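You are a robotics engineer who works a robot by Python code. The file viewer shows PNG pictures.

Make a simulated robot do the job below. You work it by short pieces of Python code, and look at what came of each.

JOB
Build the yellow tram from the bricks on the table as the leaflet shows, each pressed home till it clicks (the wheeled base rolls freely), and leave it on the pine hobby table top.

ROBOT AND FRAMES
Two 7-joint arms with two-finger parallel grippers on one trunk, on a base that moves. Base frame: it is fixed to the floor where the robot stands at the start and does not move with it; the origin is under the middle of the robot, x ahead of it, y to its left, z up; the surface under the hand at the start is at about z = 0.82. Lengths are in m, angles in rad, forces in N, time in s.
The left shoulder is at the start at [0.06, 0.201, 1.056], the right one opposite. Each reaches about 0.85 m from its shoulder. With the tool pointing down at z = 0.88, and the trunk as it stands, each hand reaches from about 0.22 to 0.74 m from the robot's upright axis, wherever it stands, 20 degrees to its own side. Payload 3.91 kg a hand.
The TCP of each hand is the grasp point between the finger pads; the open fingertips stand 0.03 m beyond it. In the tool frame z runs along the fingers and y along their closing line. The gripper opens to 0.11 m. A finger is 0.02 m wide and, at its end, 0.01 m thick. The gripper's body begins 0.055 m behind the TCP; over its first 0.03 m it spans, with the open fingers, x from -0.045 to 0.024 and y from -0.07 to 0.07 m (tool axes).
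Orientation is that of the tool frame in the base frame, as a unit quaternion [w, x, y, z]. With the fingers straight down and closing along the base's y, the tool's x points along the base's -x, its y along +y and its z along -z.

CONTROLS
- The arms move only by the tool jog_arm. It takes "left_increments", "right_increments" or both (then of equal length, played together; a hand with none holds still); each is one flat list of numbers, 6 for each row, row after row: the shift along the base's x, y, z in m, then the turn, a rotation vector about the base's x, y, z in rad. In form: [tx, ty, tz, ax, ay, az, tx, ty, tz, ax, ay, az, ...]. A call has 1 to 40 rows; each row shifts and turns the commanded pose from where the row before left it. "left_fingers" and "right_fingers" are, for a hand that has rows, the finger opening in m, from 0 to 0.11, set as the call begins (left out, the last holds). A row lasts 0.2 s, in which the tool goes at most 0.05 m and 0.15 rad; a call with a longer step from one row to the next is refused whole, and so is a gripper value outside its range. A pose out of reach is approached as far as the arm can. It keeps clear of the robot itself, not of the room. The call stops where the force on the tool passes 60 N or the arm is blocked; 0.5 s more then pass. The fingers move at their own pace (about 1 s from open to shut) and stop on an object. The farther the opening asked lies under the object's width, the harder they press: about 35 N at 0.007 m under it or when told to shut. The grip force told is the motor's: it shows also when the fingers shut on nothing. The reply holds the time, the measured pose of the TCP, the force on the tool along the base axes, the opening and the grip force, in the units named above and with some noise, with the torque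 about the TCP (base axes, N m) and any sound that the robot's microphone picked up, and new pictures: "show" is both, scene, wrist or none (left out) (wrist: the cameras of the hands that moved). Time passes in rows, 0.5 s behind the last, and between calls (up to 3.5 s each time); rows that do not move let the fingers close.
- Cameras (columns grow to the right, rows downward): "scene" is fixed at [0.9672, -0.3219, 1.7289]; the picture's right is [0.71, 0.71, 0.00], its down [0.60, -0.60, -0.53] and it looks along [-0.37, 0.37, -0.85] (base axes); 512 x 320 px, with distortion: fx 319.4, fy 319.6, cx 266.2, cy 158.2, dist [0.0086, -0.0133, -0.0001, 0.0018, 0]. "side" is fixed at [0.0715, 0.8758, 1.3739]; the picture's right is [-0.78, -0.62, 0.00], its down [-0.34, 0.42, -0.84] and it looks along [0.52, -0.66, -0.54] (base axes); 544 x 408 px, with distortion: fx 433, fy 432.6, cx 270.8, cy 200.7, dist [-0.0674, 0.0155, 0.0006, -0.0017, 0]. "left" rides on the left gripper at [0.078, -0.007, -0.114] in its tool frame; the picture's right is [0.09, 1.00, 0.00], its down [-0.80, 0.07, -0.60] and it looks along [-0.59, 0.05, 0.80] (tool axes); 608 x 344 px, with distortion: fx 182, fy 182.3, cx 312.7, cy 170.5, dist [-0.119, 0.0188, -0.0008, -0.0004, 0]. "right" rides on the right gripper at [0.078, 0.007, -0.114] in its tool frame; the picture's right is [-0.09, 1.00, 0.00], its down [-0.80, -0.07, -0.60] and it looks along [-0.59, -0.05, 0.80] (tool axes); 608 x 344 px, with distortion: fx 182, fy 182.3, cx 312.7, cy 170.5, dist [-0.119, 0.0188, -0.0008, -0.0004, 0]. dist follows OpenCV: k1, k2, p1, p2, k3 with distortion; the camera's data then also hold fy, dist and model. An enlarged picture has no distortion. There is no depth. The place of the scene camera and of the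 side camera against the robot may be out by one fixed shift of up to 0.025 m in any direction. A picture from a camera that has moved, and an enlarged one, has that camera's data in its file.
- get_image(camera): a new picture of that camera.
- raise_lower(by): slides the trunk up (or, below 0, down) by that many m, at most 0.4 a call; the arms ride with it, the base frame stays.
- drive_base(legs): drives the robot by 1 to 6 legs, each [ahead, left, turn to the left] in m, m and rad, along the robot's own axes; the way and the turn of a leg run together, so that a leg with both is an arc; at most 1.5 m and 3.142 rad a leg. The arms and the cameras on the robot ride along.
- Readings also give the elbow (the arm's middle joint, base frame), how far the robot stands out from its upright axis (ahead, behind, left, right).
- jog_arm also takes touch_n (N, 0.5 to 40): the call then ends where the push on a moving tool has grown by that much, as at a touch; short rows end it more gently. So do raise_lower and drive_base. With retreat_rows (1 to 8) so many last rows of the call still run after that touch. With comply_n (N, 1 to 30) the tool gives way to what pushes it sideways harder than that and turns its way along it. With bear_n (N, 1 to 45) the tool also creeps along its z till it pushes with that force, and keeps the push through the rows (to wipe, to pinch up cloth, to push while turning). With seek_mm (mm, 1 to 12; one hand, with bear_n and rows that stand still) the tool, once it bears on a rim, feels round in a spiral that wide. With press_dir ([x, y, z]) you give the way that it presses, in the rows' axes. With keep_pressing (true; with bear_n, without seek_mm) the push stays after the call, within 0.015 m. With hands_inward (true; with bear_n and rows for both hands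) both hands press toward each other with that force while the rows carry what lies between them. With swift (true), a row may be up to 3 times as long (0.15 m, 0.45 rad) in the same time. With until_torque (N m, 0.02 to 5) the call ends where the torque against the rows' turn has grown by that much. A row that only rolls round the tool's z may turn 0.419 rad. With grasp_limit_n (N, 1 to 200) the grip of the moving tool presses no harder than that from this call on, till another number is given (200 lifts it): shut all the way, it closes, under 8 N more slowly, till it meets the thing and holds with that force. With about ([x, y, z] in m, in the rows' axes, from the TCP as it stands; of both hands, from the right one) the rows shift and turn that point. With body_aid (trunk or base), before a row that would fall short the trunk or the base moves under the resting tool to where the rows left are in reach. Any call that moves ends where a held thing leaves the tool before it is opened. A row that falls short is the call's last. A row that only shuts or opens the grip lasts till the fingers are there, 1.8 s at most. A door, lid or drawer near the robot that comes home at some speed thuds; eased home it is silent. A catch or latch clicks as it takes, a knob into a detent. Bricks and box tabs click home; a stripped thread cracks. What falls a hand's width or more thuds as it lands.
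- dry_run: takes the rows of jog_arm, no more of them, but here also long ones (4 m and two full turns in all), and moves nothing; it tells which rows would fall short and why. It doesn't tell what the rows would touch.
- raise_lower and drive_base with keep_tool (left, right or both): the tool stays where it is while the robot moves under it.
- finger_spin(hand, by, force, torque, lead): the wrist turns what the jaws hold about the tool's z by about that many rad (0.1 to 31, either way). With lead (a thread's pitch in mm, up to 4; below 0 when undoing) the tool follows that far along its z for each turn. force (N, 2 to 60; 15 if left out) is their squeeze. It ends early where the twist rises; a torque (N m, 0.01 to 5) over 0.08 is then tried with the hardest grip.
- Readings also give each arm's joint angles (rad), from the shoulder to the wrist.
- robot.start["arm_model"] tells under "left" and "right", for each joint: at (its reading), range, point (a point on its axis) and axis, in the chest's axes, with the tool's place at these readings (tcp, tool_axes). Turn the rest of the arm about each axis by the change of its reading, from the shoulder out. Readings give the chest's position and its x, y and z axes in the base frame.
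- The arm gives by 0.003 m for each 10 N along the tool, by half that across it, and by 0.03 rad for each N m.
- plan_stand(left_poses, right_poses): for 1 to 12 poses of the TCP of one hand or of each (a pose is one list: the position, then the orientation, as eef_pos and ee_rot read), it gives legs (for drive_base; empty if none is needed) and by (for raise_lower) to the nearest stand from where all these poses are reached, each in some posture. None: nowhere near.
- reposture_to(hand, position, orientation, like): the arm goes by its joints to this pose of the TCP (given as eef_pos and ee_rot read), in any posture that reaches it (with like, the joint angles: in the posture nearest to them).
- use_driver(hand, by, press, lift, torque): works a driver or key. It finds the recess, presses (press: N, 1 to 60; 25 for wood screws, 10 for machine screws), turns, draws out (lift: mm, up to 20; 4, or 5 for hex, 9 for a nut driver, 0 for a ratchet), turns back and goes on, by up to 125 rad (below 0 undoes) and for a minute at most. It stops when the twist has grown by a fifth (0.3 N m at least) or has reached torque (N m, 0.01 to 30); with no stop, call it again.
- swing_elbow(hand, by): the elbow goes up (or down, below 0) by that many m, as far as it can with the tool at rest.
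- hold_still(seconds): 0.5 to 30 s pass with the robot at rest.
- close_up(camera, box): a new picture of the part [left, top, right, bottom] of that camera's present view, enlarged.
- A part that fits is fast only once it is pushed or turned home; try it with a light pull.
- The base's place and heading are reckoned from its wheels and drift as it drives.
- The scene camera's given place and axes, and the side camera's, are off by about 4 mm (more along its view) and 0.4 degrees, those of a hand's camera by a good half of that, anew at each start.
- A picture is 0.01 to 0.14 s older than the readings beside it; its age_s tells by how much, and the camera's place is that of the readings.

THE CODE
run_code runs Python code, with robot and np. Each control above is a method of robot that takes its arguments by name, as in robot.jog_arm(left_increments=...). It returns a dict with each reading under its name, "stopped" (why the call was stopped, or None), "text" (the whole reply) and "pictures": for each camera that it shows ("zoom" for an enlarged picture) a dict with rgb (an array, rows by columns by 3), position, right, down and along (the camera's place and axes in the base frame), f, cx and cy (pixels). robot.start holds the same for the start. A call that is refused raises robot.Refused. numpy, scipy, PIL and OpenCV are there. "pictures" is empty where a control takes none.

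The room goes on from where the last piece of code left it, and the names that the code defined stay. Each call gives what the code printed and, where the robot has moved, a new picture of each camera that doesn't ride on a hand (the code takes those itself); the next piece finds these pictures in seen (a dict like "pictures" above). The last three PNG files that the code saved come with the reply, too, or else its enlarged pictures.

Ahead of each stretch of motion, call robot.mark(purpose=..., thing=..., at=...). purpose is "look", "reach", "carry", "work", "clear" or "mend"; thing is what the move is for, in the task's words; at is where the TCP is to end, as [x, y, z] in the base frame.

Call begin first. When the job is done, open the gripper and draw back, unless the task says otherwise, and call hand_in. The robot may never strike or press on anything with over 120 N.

Request:
begin()

```text
The code runs in /workdir/runs/start0.
time: 0.0
left_eef_pos: [0.4548, 0.4455, 1.0708]
left_ee_rot: [0.001, -0.001, 1.0, 0.0]
left_wrist_force: [-0.2, -0.2, -0.5]
left_ft_torque: [0.01, 0.02, 0.0]
left_finger_gap: 0.1099
left_grip_force: 0.0
left_joint angles: [0.265, 0.316, -0.094, 1.361, -0.319, 1.344, -0.3]
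left_elbow: [0.1607, 0.3381, 1.3477]
right_eef_pos: [0.4416, -0.0589, 1.0817]
right_ee_rot: [0.0, 0.0, 1.0, -0.001]
right_wrist_force: [-0.4, -0.4, 0.5]
right_ft_torque: [0.01, 0.0, 0.02]
right_finger_gap: 0.1099
right_grip_force: 0.1
right_joint angles: [-0.093, 0.49, 0.538, 1.573, -0.532, 1.377, 0.77]
right_elbow: [0.2191, -0.2882, 1.3379]
trunk travel left (down, up): [-0.5, 0.09]
robot x, y, heading: [0.0028, 0.0003, 0.002]
stands out: [0.501, 0.287, 0.516, 0.347]
chest position: [0.0015, 0.0146, 1.0576]
chest axes: [[1.0, 0.0, -0.0018], [0.0, 0.9999, -0.0139], [0.0018, 0.0139, 0.9999]]
at 0 s; pictures: scene, side
```

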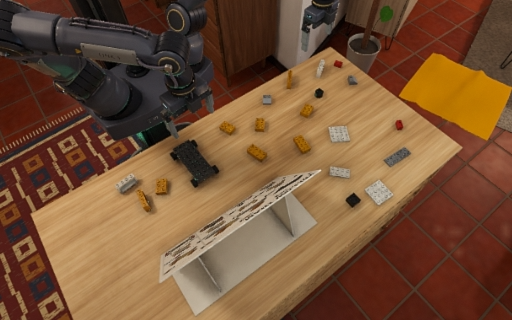

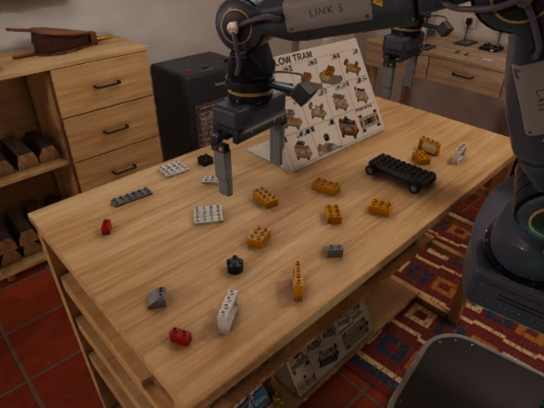

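```python
from PIL import Image
import os
print(robot.start.keys())
print({k:(v if k!='rgb' else v.shape) for k,v in robot.start['pictures']['scene'].items()})
def save(p,name,scale=1):
    im=Image.fromarray(p['rgb'])
    if scale!=1: im=im.resize((int(im.width*scale),int(im.height*scale)),Image.LANCZOS)
    im.save(name)
r=robot.get_image(camera='right'); pr=r['pictures']['right']; save(pr,'r0.png',2)
r=robot.get_image(camera='left'); pl=r['pictures']['left']; save(pl,'l0.png',2)
r=robot.close_up(camera='side',box=[260,30,400,175]); print(r['text']); z=r['pictures']['zoom']; print(z['rgb'].shape); save(z,'z0.png')
```

```text
dict_keys(['stopped', 'text', 'time', 'left_eef_pos', 'left_ee_rot', 'left_wrist_force', 'left_ft_torque', 'left_finger_gap', 'left_grip_force', 'left_joint angles', 'left_elbow', 'right_eef_pos', 'right_ee_rot', 'right_wrist_force', 'right_ft_torque', 'right_finger_gap', 'right_grip_force', 'right_joint angles', 'right_elbow', 'trunk travel left (down, up)', 'robot x, y, heading', 'stands out', 'chest position', 'chest axes', 'pictures', 'arm_model'])
{'position': array([ 0.9672, -0.3219,  1.7289]), 'right': array([0.7083, 0.7059, 0.    ]), 'down': array([ 0.5994, -0.6015, -0.528 ]), 'along': array([-0.3727,  0.374 , -0.8492]), 'f': 319.4, 'cx': 266.2, 'cy': 158.2, 'fy': 319.6, 'dist': array([ 0.0086, -0.0133, -0.0001,  0.0018,  0.    ]), 'model': 'radial', 'age_s': 0.078, 'rgb': (320, 512, 3)}
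2.76 times; it has an f, cx and cy of its own
(410, 544, 3)
at 0 s; pictures: r0.png, l0.png, z0.png
```

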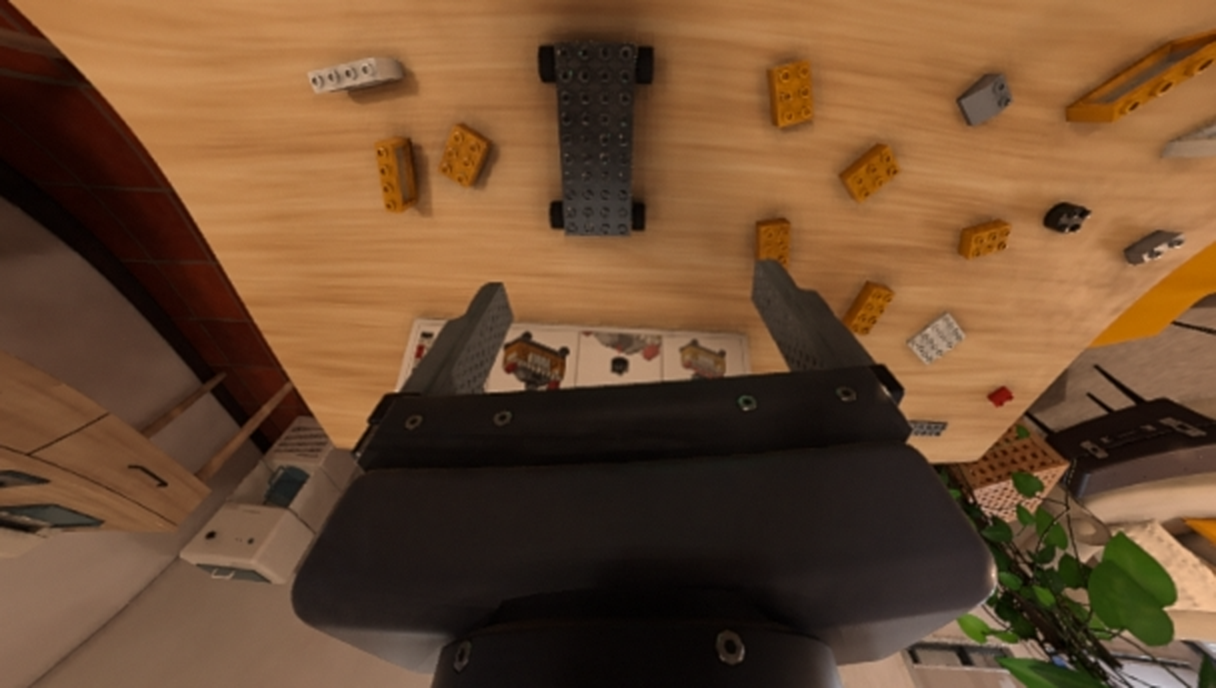

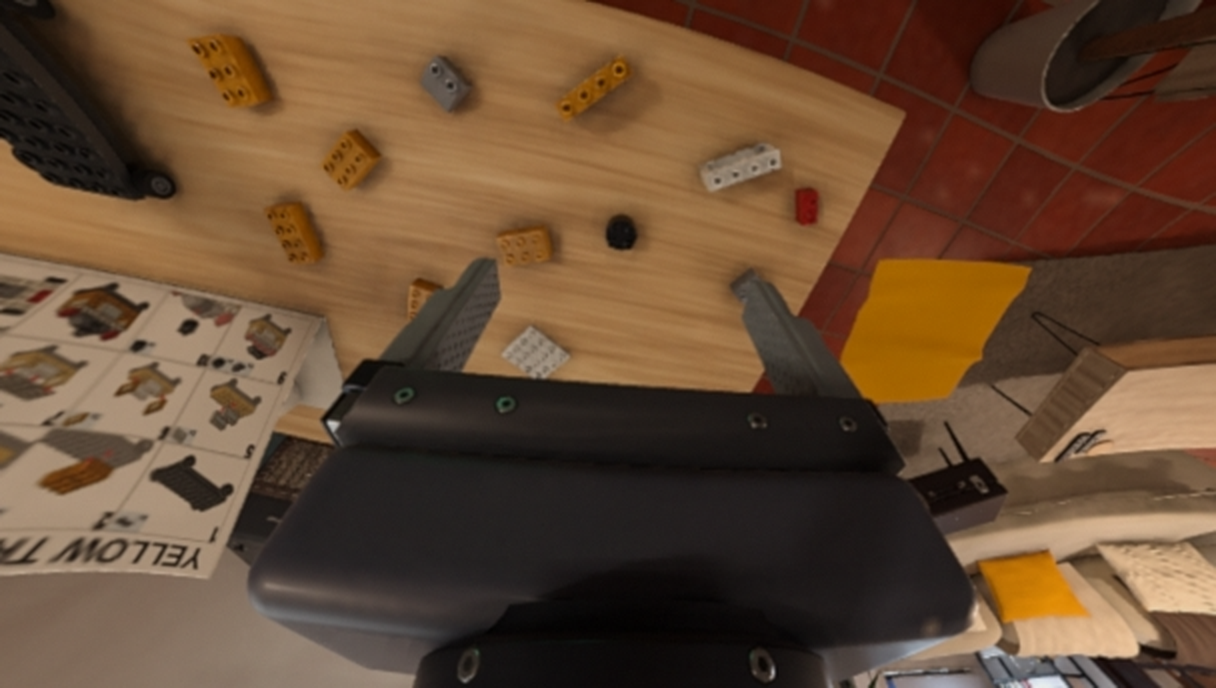

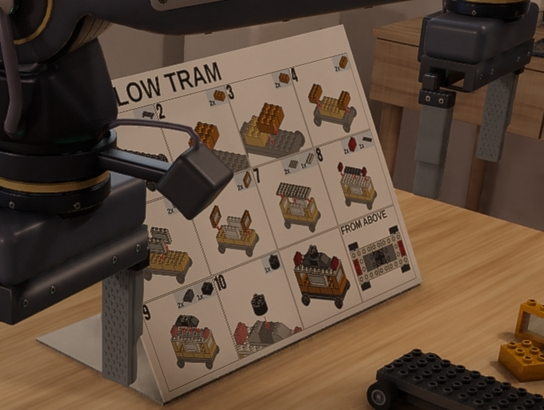

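```python
def cu(cam,box,name=None,scale=1,rot=0):
    r=robot.close_up(camera=cam,box=[int(b) for b in box]); z=r['pictures']['zoom']
    im=Image.fromarray(z['rgb'])
    if scale!=1: im=im.resize((int(im.width*scale),int(im.height*scale)),Image.LANCZOS)
    if rot: im=im.rotate(rot,expand=True)
    if name: im.save(name)
    return z
z1=cu('side',[295,45,385,113],'z1.png',2)
z2=cu('side',[295,85,385,153],'z2.png',2)
z3=cu('side',[280,110,370,178],'z3.png',2)
print({k:(v if k!='rgb' else v.shape) for k,v in z1.items()})
```

```text
{'position': array([0.0715, 0.8758, 1.3739]), 'right': array([-0.7816, -0.6237,  0.    ]), 'down': array([-0.3378,  0.4233, -0.8406]), 'along': array([ 0.5243, -0.6571, -0.5416]), 'f': 2530.6, 'cx': -138.2, 'cy': 924.5, 'age_s': 0.091, 'rgb': (410, 544, 3)}
at 0 s; pictures: z1.png, z2.png, z3.png
```

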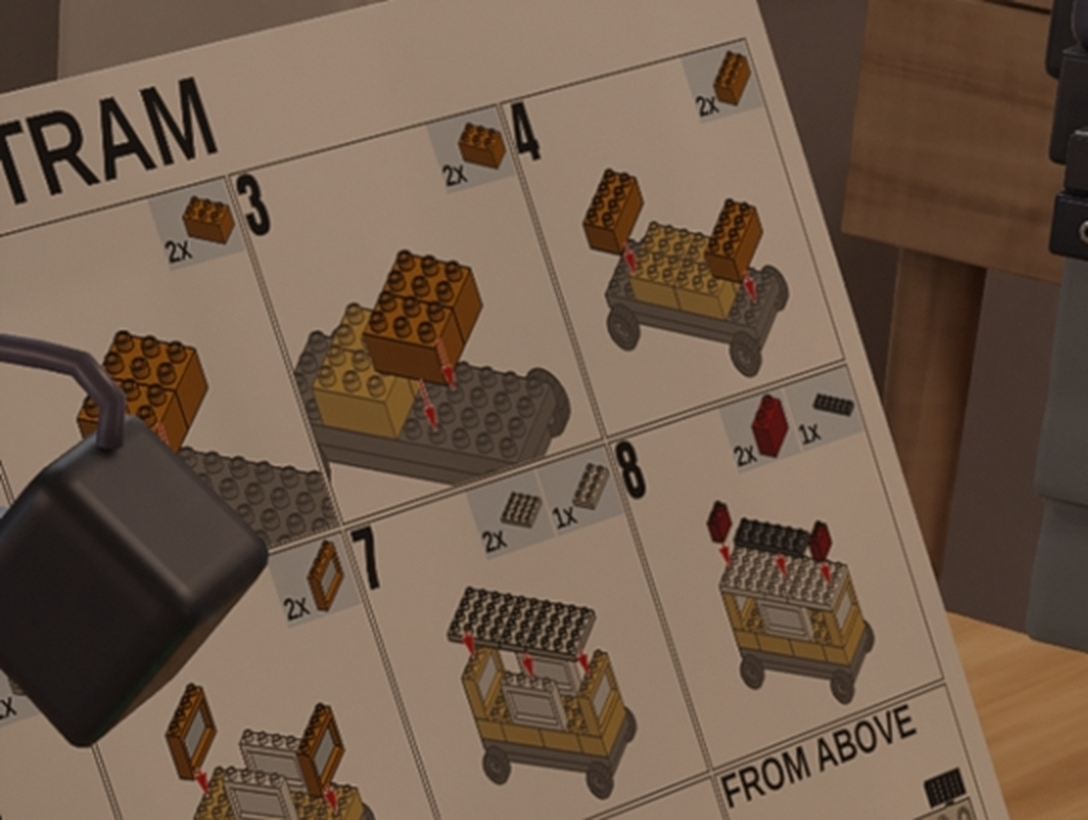

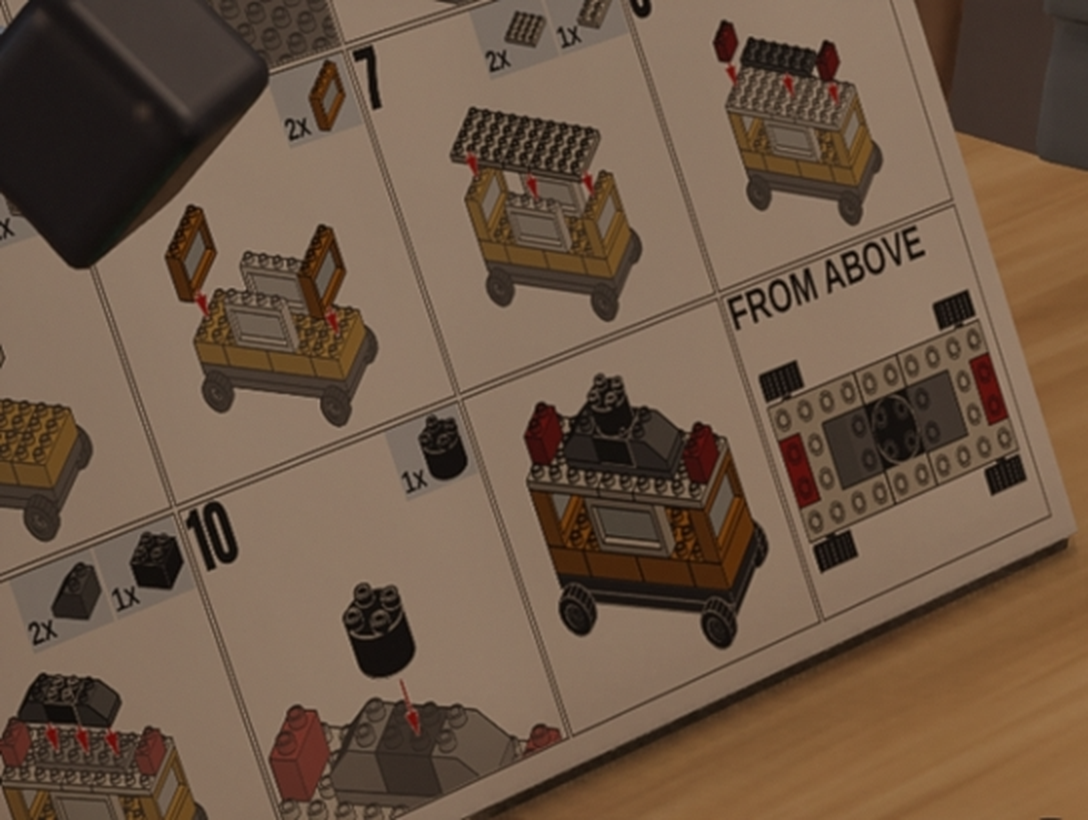

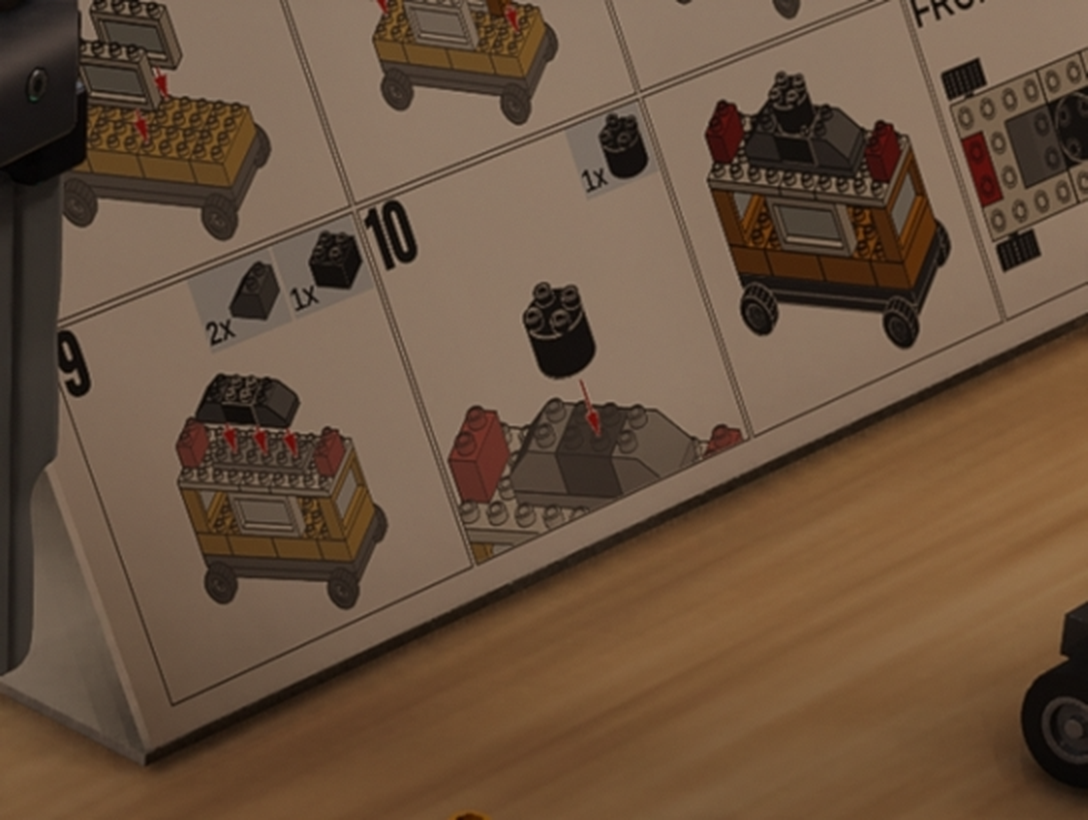

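```python
z1=cu('left',[0,185,160,295],'z1.png',2,180)
z2=cu('left',[0,120,170,230],'z2.png',2,180)
z3=cu('right',[190,150,385,205],'z3.png',2,180)
```

```text
at 0 s; pictures: z1.png, z2.png, z3.png
```

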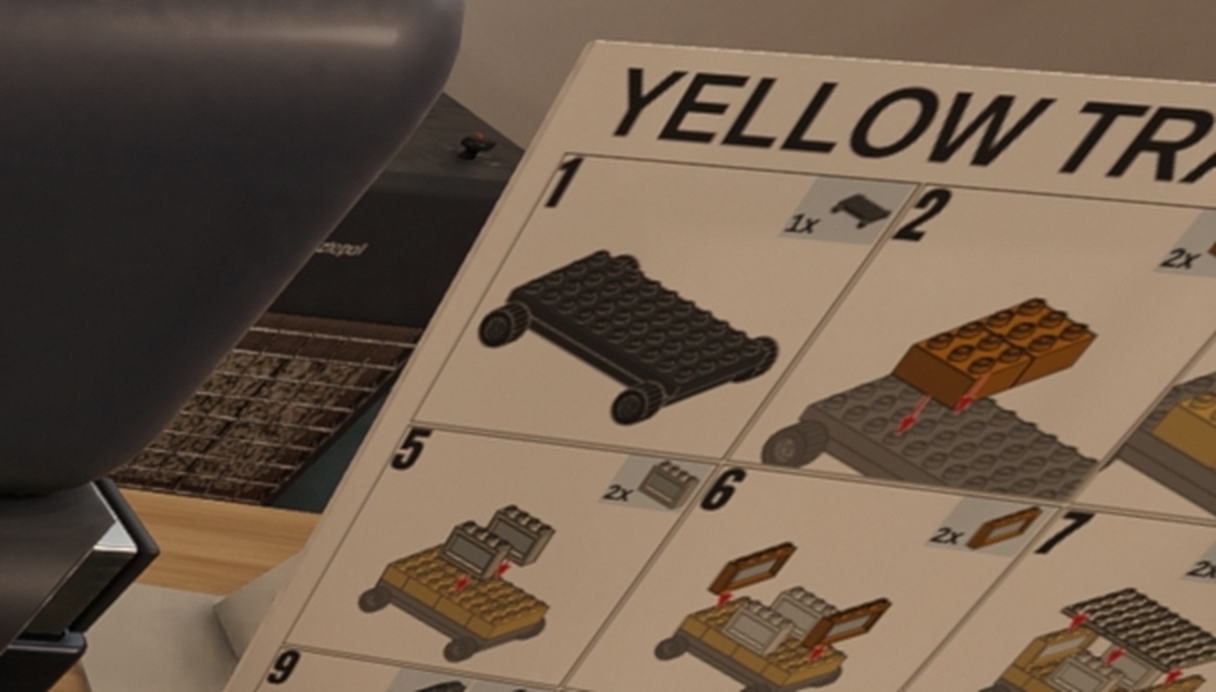

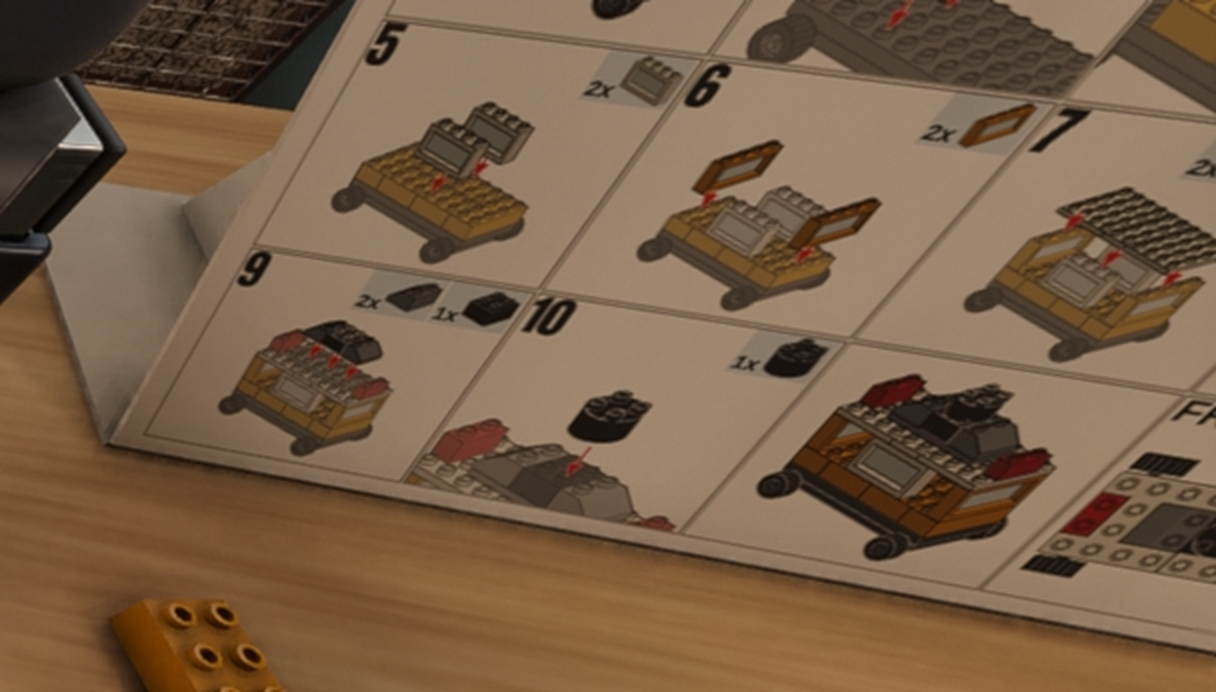

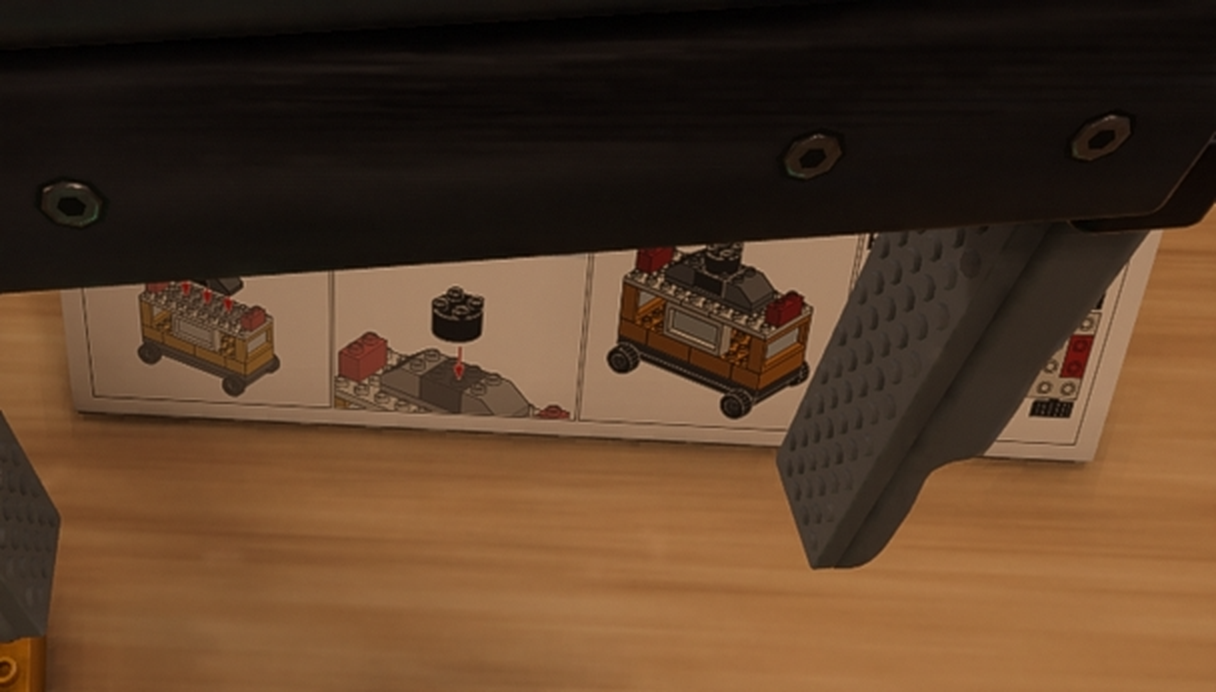

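```python
import cv2
from scipy.spatial.transform import Rotation as Rot
from scipy.optimize import least_squares
from PIL import ImageDraw
def camK(p):
    return np.array([[p['f'],0,p['cx']],[0,p.get('fy',p['f']),p['cy']],[0,0,1.]]), np.array(p.get('dist',np.zeros(5)),float)
def camR(p):
    R=np.array([p['right'],p['down'],p['along']],float)
    u,s,vt=np.linalg.svd(R); return u@vt
def proj(p,X):
    X=np.asarray(X,float); sh=X.shape[:-1]
    Xc=(X.reshape(-1,3)-np.array(p['position']))@camR(p).T
    K,d=camK(p)
    x=Xc[:,0]/Xc[:,2]; y=Xc[:,1]/Xc[:,2]; r2=x*x+y*y
    rad=1+d[0]*r2+d[1]*r2**2+d[4]*r2**3
    xd=x*rad+2*d[2]*x*y+d[3]*(r2+2*x*x); yd=y*rad+d[2]*(r2+2*y*y)+2*d[3]*x*y
    uv=np.stack([K[0,0]*xd+K[0,2],K[1,1]*yd+K[1,2]],-1)
    uv[Xc[:,2]<=0]=-1e4
    return uv.reshape(sh+(2,))
def ray(p,uv):
    K,d=camK(p)
    n=cv2.undistortPointsIter(np.array(uv,float).reshape(-1,1,2),K,d,None,None,(cv2.TERM_CRITERIA_COUNT|cv2.TERM_CRITERIA_EPS,200,1e-10)).reshape(-1,2)
    v=np.c_[n,np.ones(len(n))]@camR(p); return v/np.linalg.norm(v,axis=1)[:,None]
def hit(p,uv,z):
    v=ray(p,uv); o=np.array(p['position']); t=(z-o[2])/v[:,2]; return o+v*t[:,None]
def tri(obs):
    A=np.zeros((3,3));b=np.zeros(3)
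    for p,uv in obs:
        v=ray(p,uv)[0]; M=np.eye(3)-np.outer(v,v); A+=M; b+=M@np.array(p['position'])
    X=np.linalg.solve(A,b)
    return X,[np.linalg.norm(np.cross(ray(p,uv)[0],X-np.array(p['position']))) for p,uv in obs]
def warp(p,O,U,V,w,h):
    jj,ii=np.meshgrid(np.arange(w),np.arange(h))
    X=np.array(O)+jj[...,None]*np.array(U)+ii[...,None]*np.array(V)
    uv=proj(p,X).astype(np.float32)
    return cv2.remap(p['rgb'],uv[...,0],uv[...,1],cv2.INTER_CUBIC)
S=robot.start['pictures']
# leaflet corners
print(tri([(S['side'],(291,173)),(pl,(163,159.5))]))
print(tri([(S['side'],(384,131)),(pr,(207,159.5))]))
print(hit(pr,[(207,159.5),(373,166)],0.82), hit(S['side'],[(291,173),(384,131)],0.82))
# table corner
print(tri([(S['side'],(28,214)),(S['scene'],(462,147))]))
print(tri([(pl,(452.5,57)),(S['scene'],(330,47))]))
```

```text
(array([0.6320512 , 0.09027686, 0.83694465]), [np.float64(0.0003826741840714296), np.float64(0.00038267418407159114)])
(array([ 0.58383826, -0.3493354 ,  0.81608928]), [np.float64(0.001230528615024294), np.float64(0.0012305286150241428)])
[[ 0.5802056  -0.34621929  0.82      ]
 [ 0.63870445  0.07557075  0.82      ]] [[ 0.65008666  0.06568166  0.82      ]
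 [ 0.581756   -0.34142989  0.82      ]]
(array([1.01164439, 0.59109375, 0.81452201]), [np.float64(0.0035486712329444435), np.float64(0.0035486712329443363)])
(array([0.35657655, 0.69810836, 0.80279576]), [np.float64(0.010702517847521456), np.float64(0.010702517847521466)])
at 0 s; pictures: none, as the robot has not moved
```

```python
import time
SIZE={'scene':(512,320),'side':(544,408),'left':(608,344),'right':(608,344)}
def zoom_at(cam,p,X,half_m=None,mag=6):
    W,H=SIZE[cam]
    u,v=proj(p,np.array(X,float))
    w=W/mag;h=H/mag
    l=int(round(np.clip(u-w/2,0,W-w-1))); t=int(round(np.clip(v-h/2,0,H-h-1)))
    return robot.close_up(camera=cam,box=[l,t,l+int(np.ceil(w)),t+int(np.ceil(h))])['pictures']['zoom']
t0=time.time()
z=zoom_at('right',pr,[0.38,-0.2,0.84],mag=2.5); print(time.time()-t0)
save(z,'z1.png',2)
def topview(p,x0,x1,y0,y1,z,res):
    # picture up = +x, left = +y
    return warp(p,[x1,y1,z],[0,-res,0],[-res,0,0],int((y1-y0)/res),int((x1-x0)/res))
def grid(img,x0,x1,y0,y1,res,step=0.05):
    im=Image.fromarray(img); d=ImageDraw.Draw(im)
    for x in np.arange(np.ceil(x0/step)*step,x1,step):
        i=(x1-x)/res; d.line([(0,i),(im.width,i)],fill=(0,120,255)); d.text((2,i),'%.2f'%x,fill=(255,255,255))
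    for y in np.arange(np.ceil(y0/step)*step,y1,step):
        j=(y1-y)/res; d.line([(j,0),(j,im.height)],fill=(0,120,255)); d.text((j+2,2),'%.2f'%y,fill=(255,255,255))
    return im
zs=cu('scene',[100,30,480,260])
a=(0.2,1.05,-0.6,0.75)
grid(topview(zs,*a,0.83,0.001),*a,0.001,0.1).save('top_scene.png')
grid(topview(S['side'],*a,0.83,0.001),*a,0.001,0.1).save('top_side.png')
```

```text
0.8060610294342041
at 0 s; pictures: z1.png, top_scene.png, top_side.png
```

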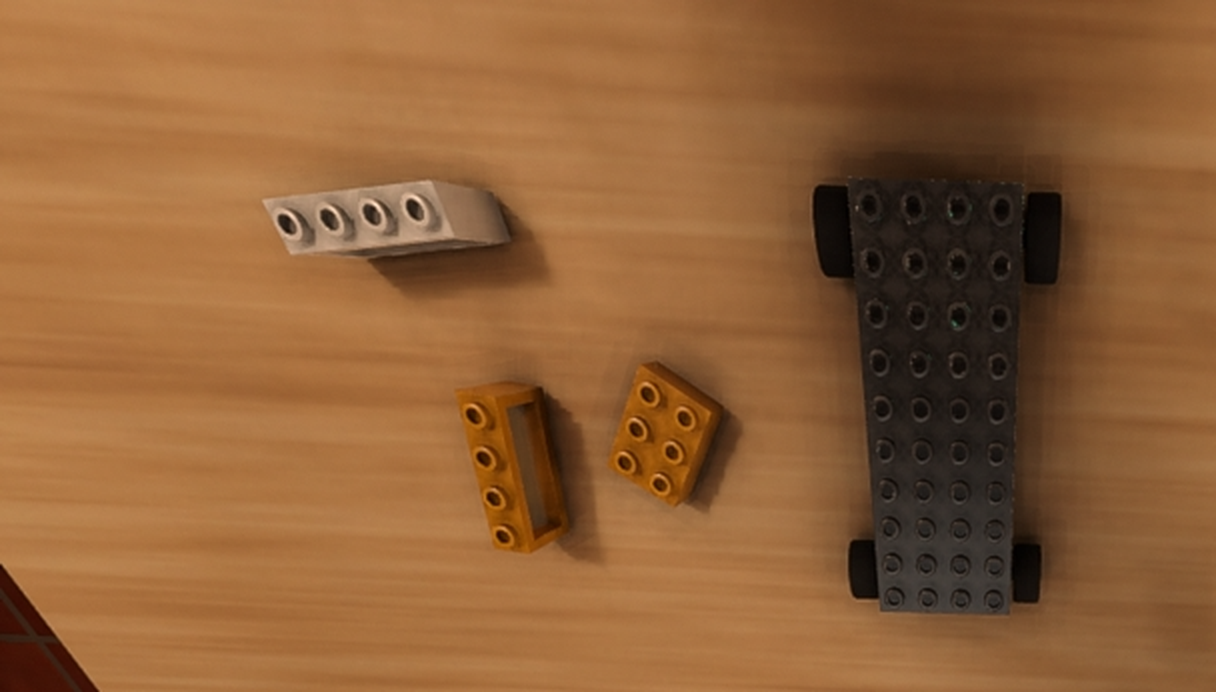

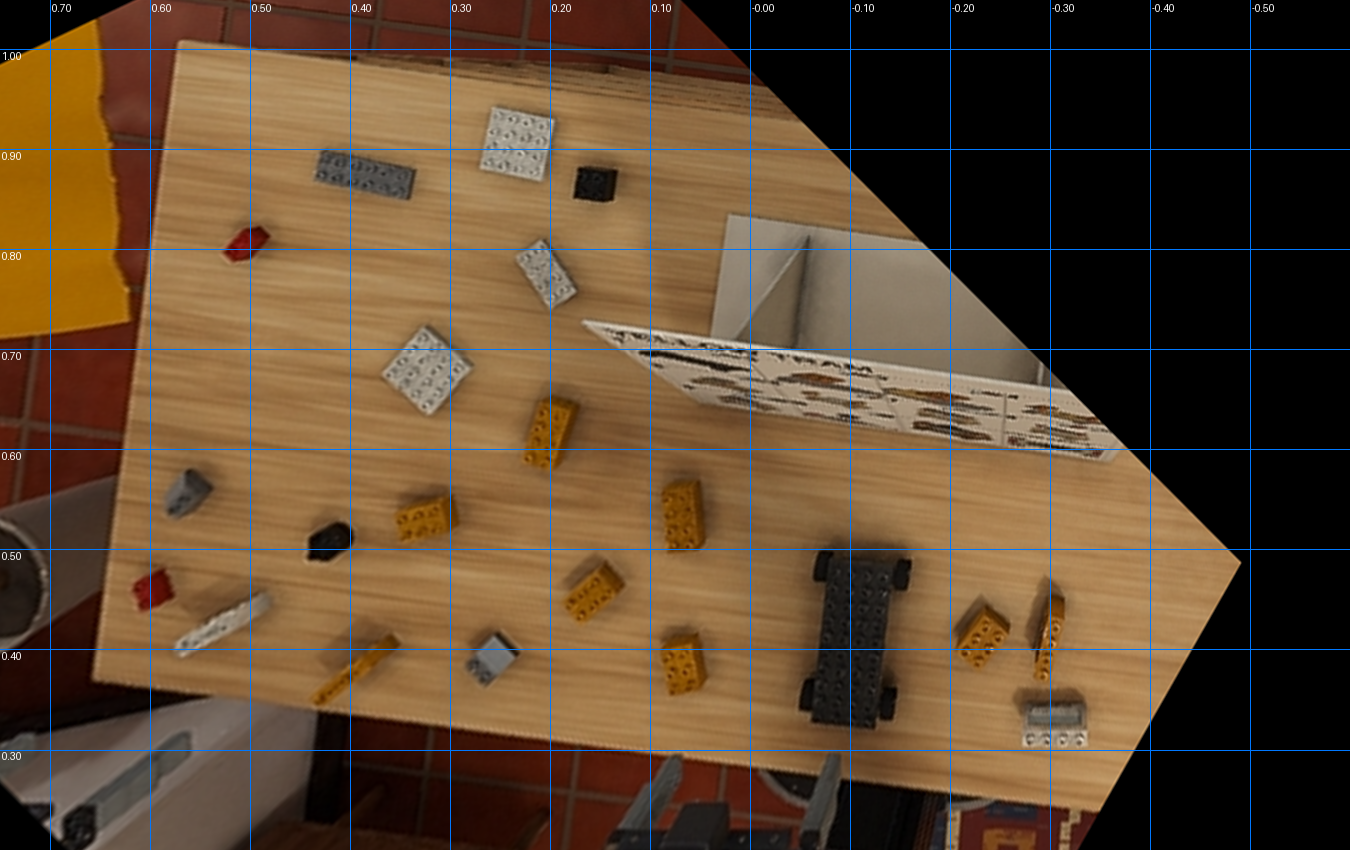

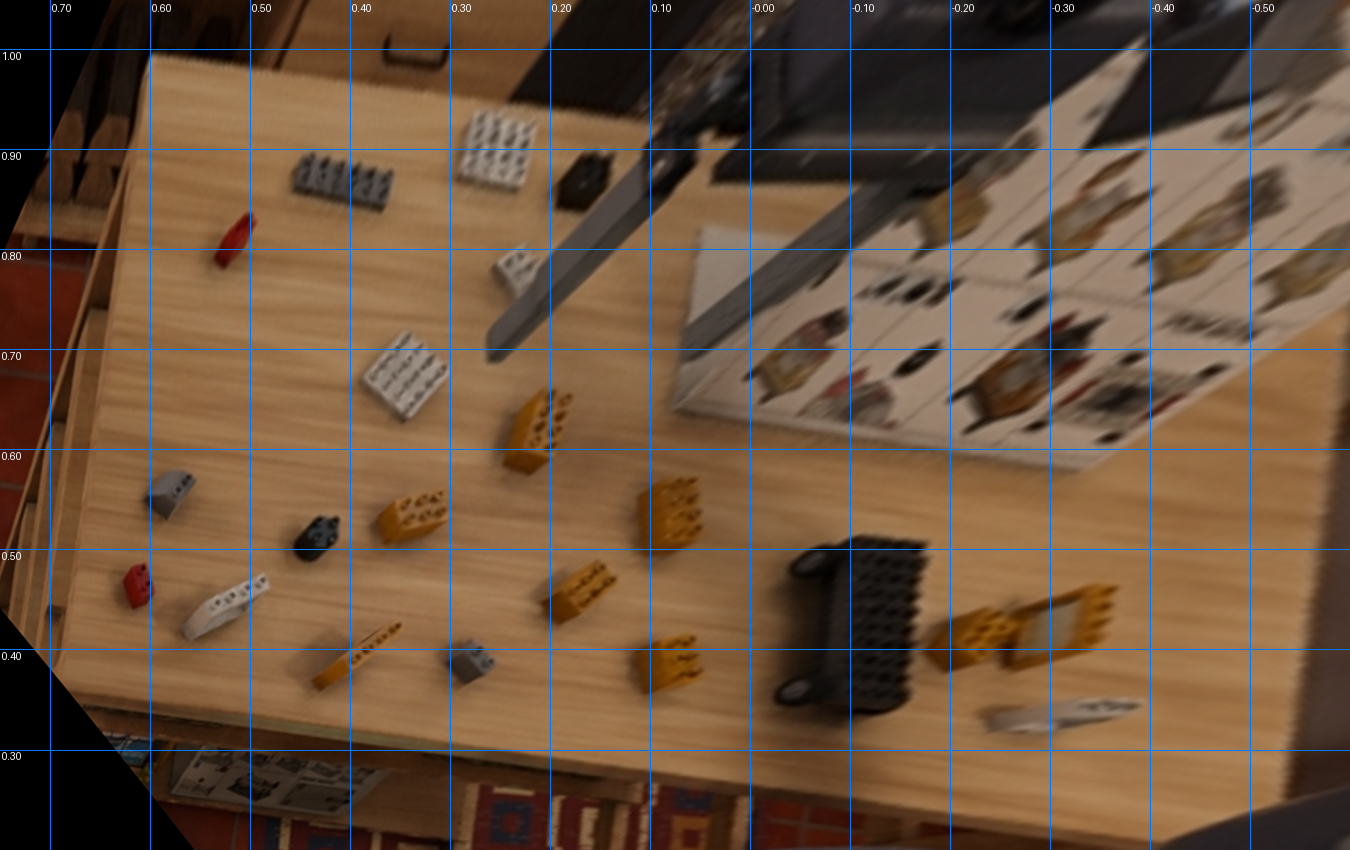

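```python
zl=cu('side',[260,30,400,180]); save(zl,'zl.png',2)
z1=cu('left',[0,185,160,295]);
# leaflet plane from side: bottom corners, top right corner
BL=hit(S['side'],[(291.3,173.3)],0.82)[0]; BR=hit(S['side'],[(384,131)],0.82)[0]
ux=(BR-BL)/np.linalg.norm(BR-BL); n=np.cross([0,0,1],ux)
def f(x):
    tilt,h=x
    up=np.cos(tilt)*np.array([0,0,1])+np.sin(tilt)*n
    return proj(S['side'],BR+h*up)-np.array([355.5,38.5])
s=least_squares(f,[0.3,0.3]); print(s.x,s.fun,n,np.linalg.norm(BR-BL))
tilt,hh=s.x; upv=np.cos(tilt)*np.array([0,0,1])+np.sin(tilt)*n
res=0.0004
Image.fromarray(warp(zl,BL+hh*upv,ux*res,-upv*res,int(0.43/res),int(hh/res))).save('leaf.png')
```

```text
[0.51355283 0.29982504] [-1.13686838e-13  5.68434189e-14] [ 0.9868715  -0.16150739  0.        ] 0.41334875442064223
at 0 s; pictures: zl.png, leaf.png
```

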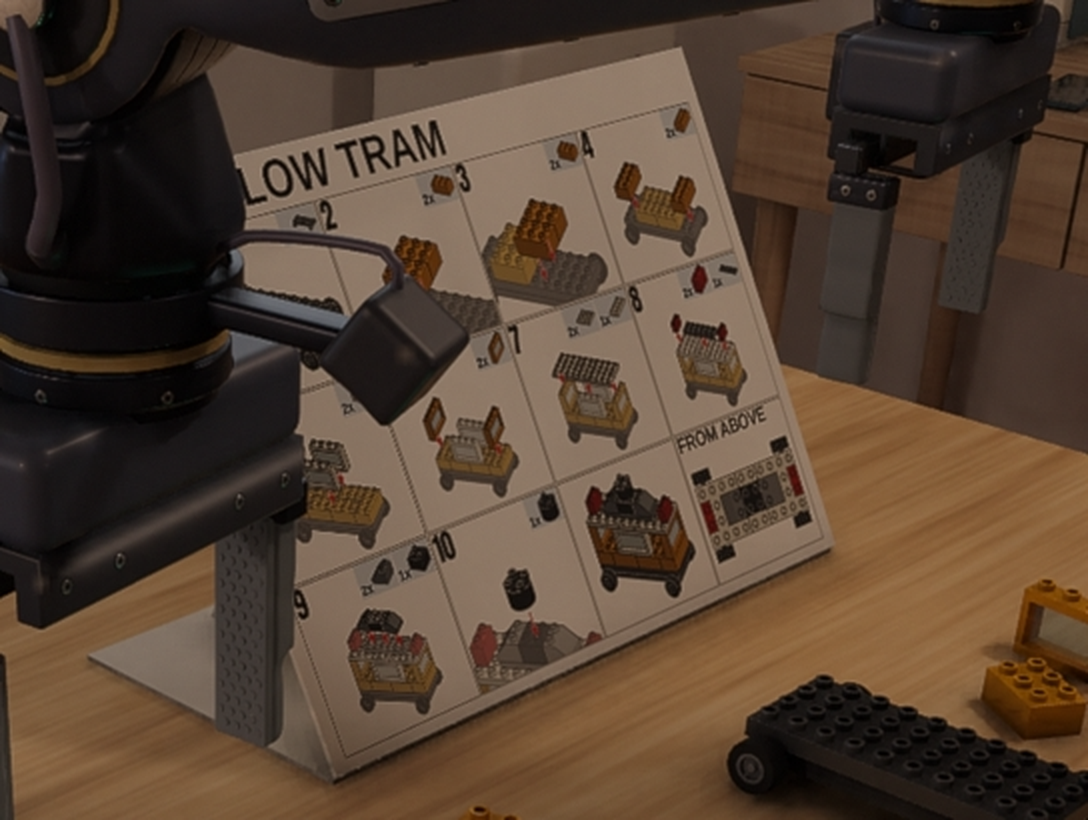

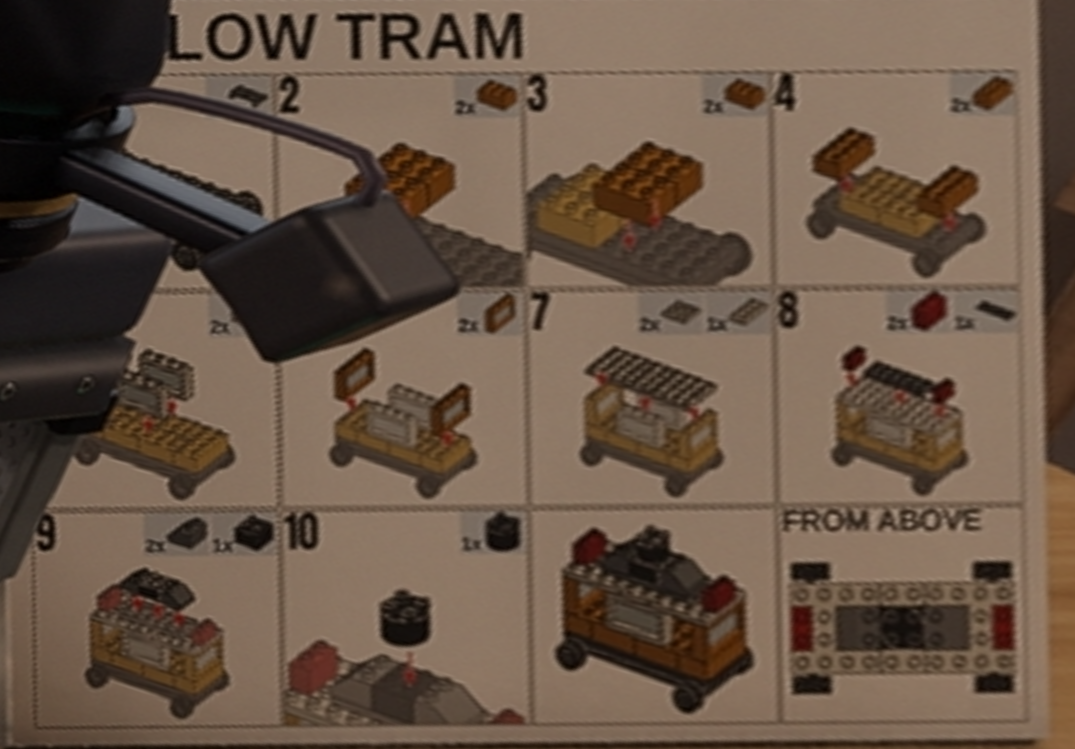

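```python
def leafpt(j,i): return BL+hh*upv+ux*0.0004*j-upv*0.0004*i
def panel(cam,p,c,r,mag=6,res=0.00016,gain=1.6):
    j0=28+249*c-8; i0=72+217*r-8
    z=zoom_at(cam,p,leafpt(j0+132,i0+116),mag=mag)
    im=warp(z,leafpt(j0,i0),ux*res,-upv*res,int(265*.0004/res),int(233*.0004/res))
    return np.clip(im.astype(float)*gain,0,255).astype(np.uint8)
sd=S['side']
Image.fromarray(np.vstack([np.hstack([panel('side',sd,2,0),panel('side',sd,3,0)]),np.hstack([panel('side',sd,1,1),panel('side',sd,2,1)])])).save('p1.png')
Image.fromarray(np.vstack([np.hstack([panel('side',sd,3,1),panel('side',sd,0,2)]),np.hstack([panel('side',sd,2,2),panel('side',sd,3,2)])])).save('p2.png')
Image.fromarray(np.vstack([np.hstack([panel('left',pl,1,0,5,gain=1.3),panel('left',pl,0,1,gain=1.3)]),np.hstack([panel('left',pl,1,1,gain=1.3),panel('side',sd,1,2)])])).save('p3.png')
```

```text
at 0 s; pictures: p1.png, p2.png, p3.png
```

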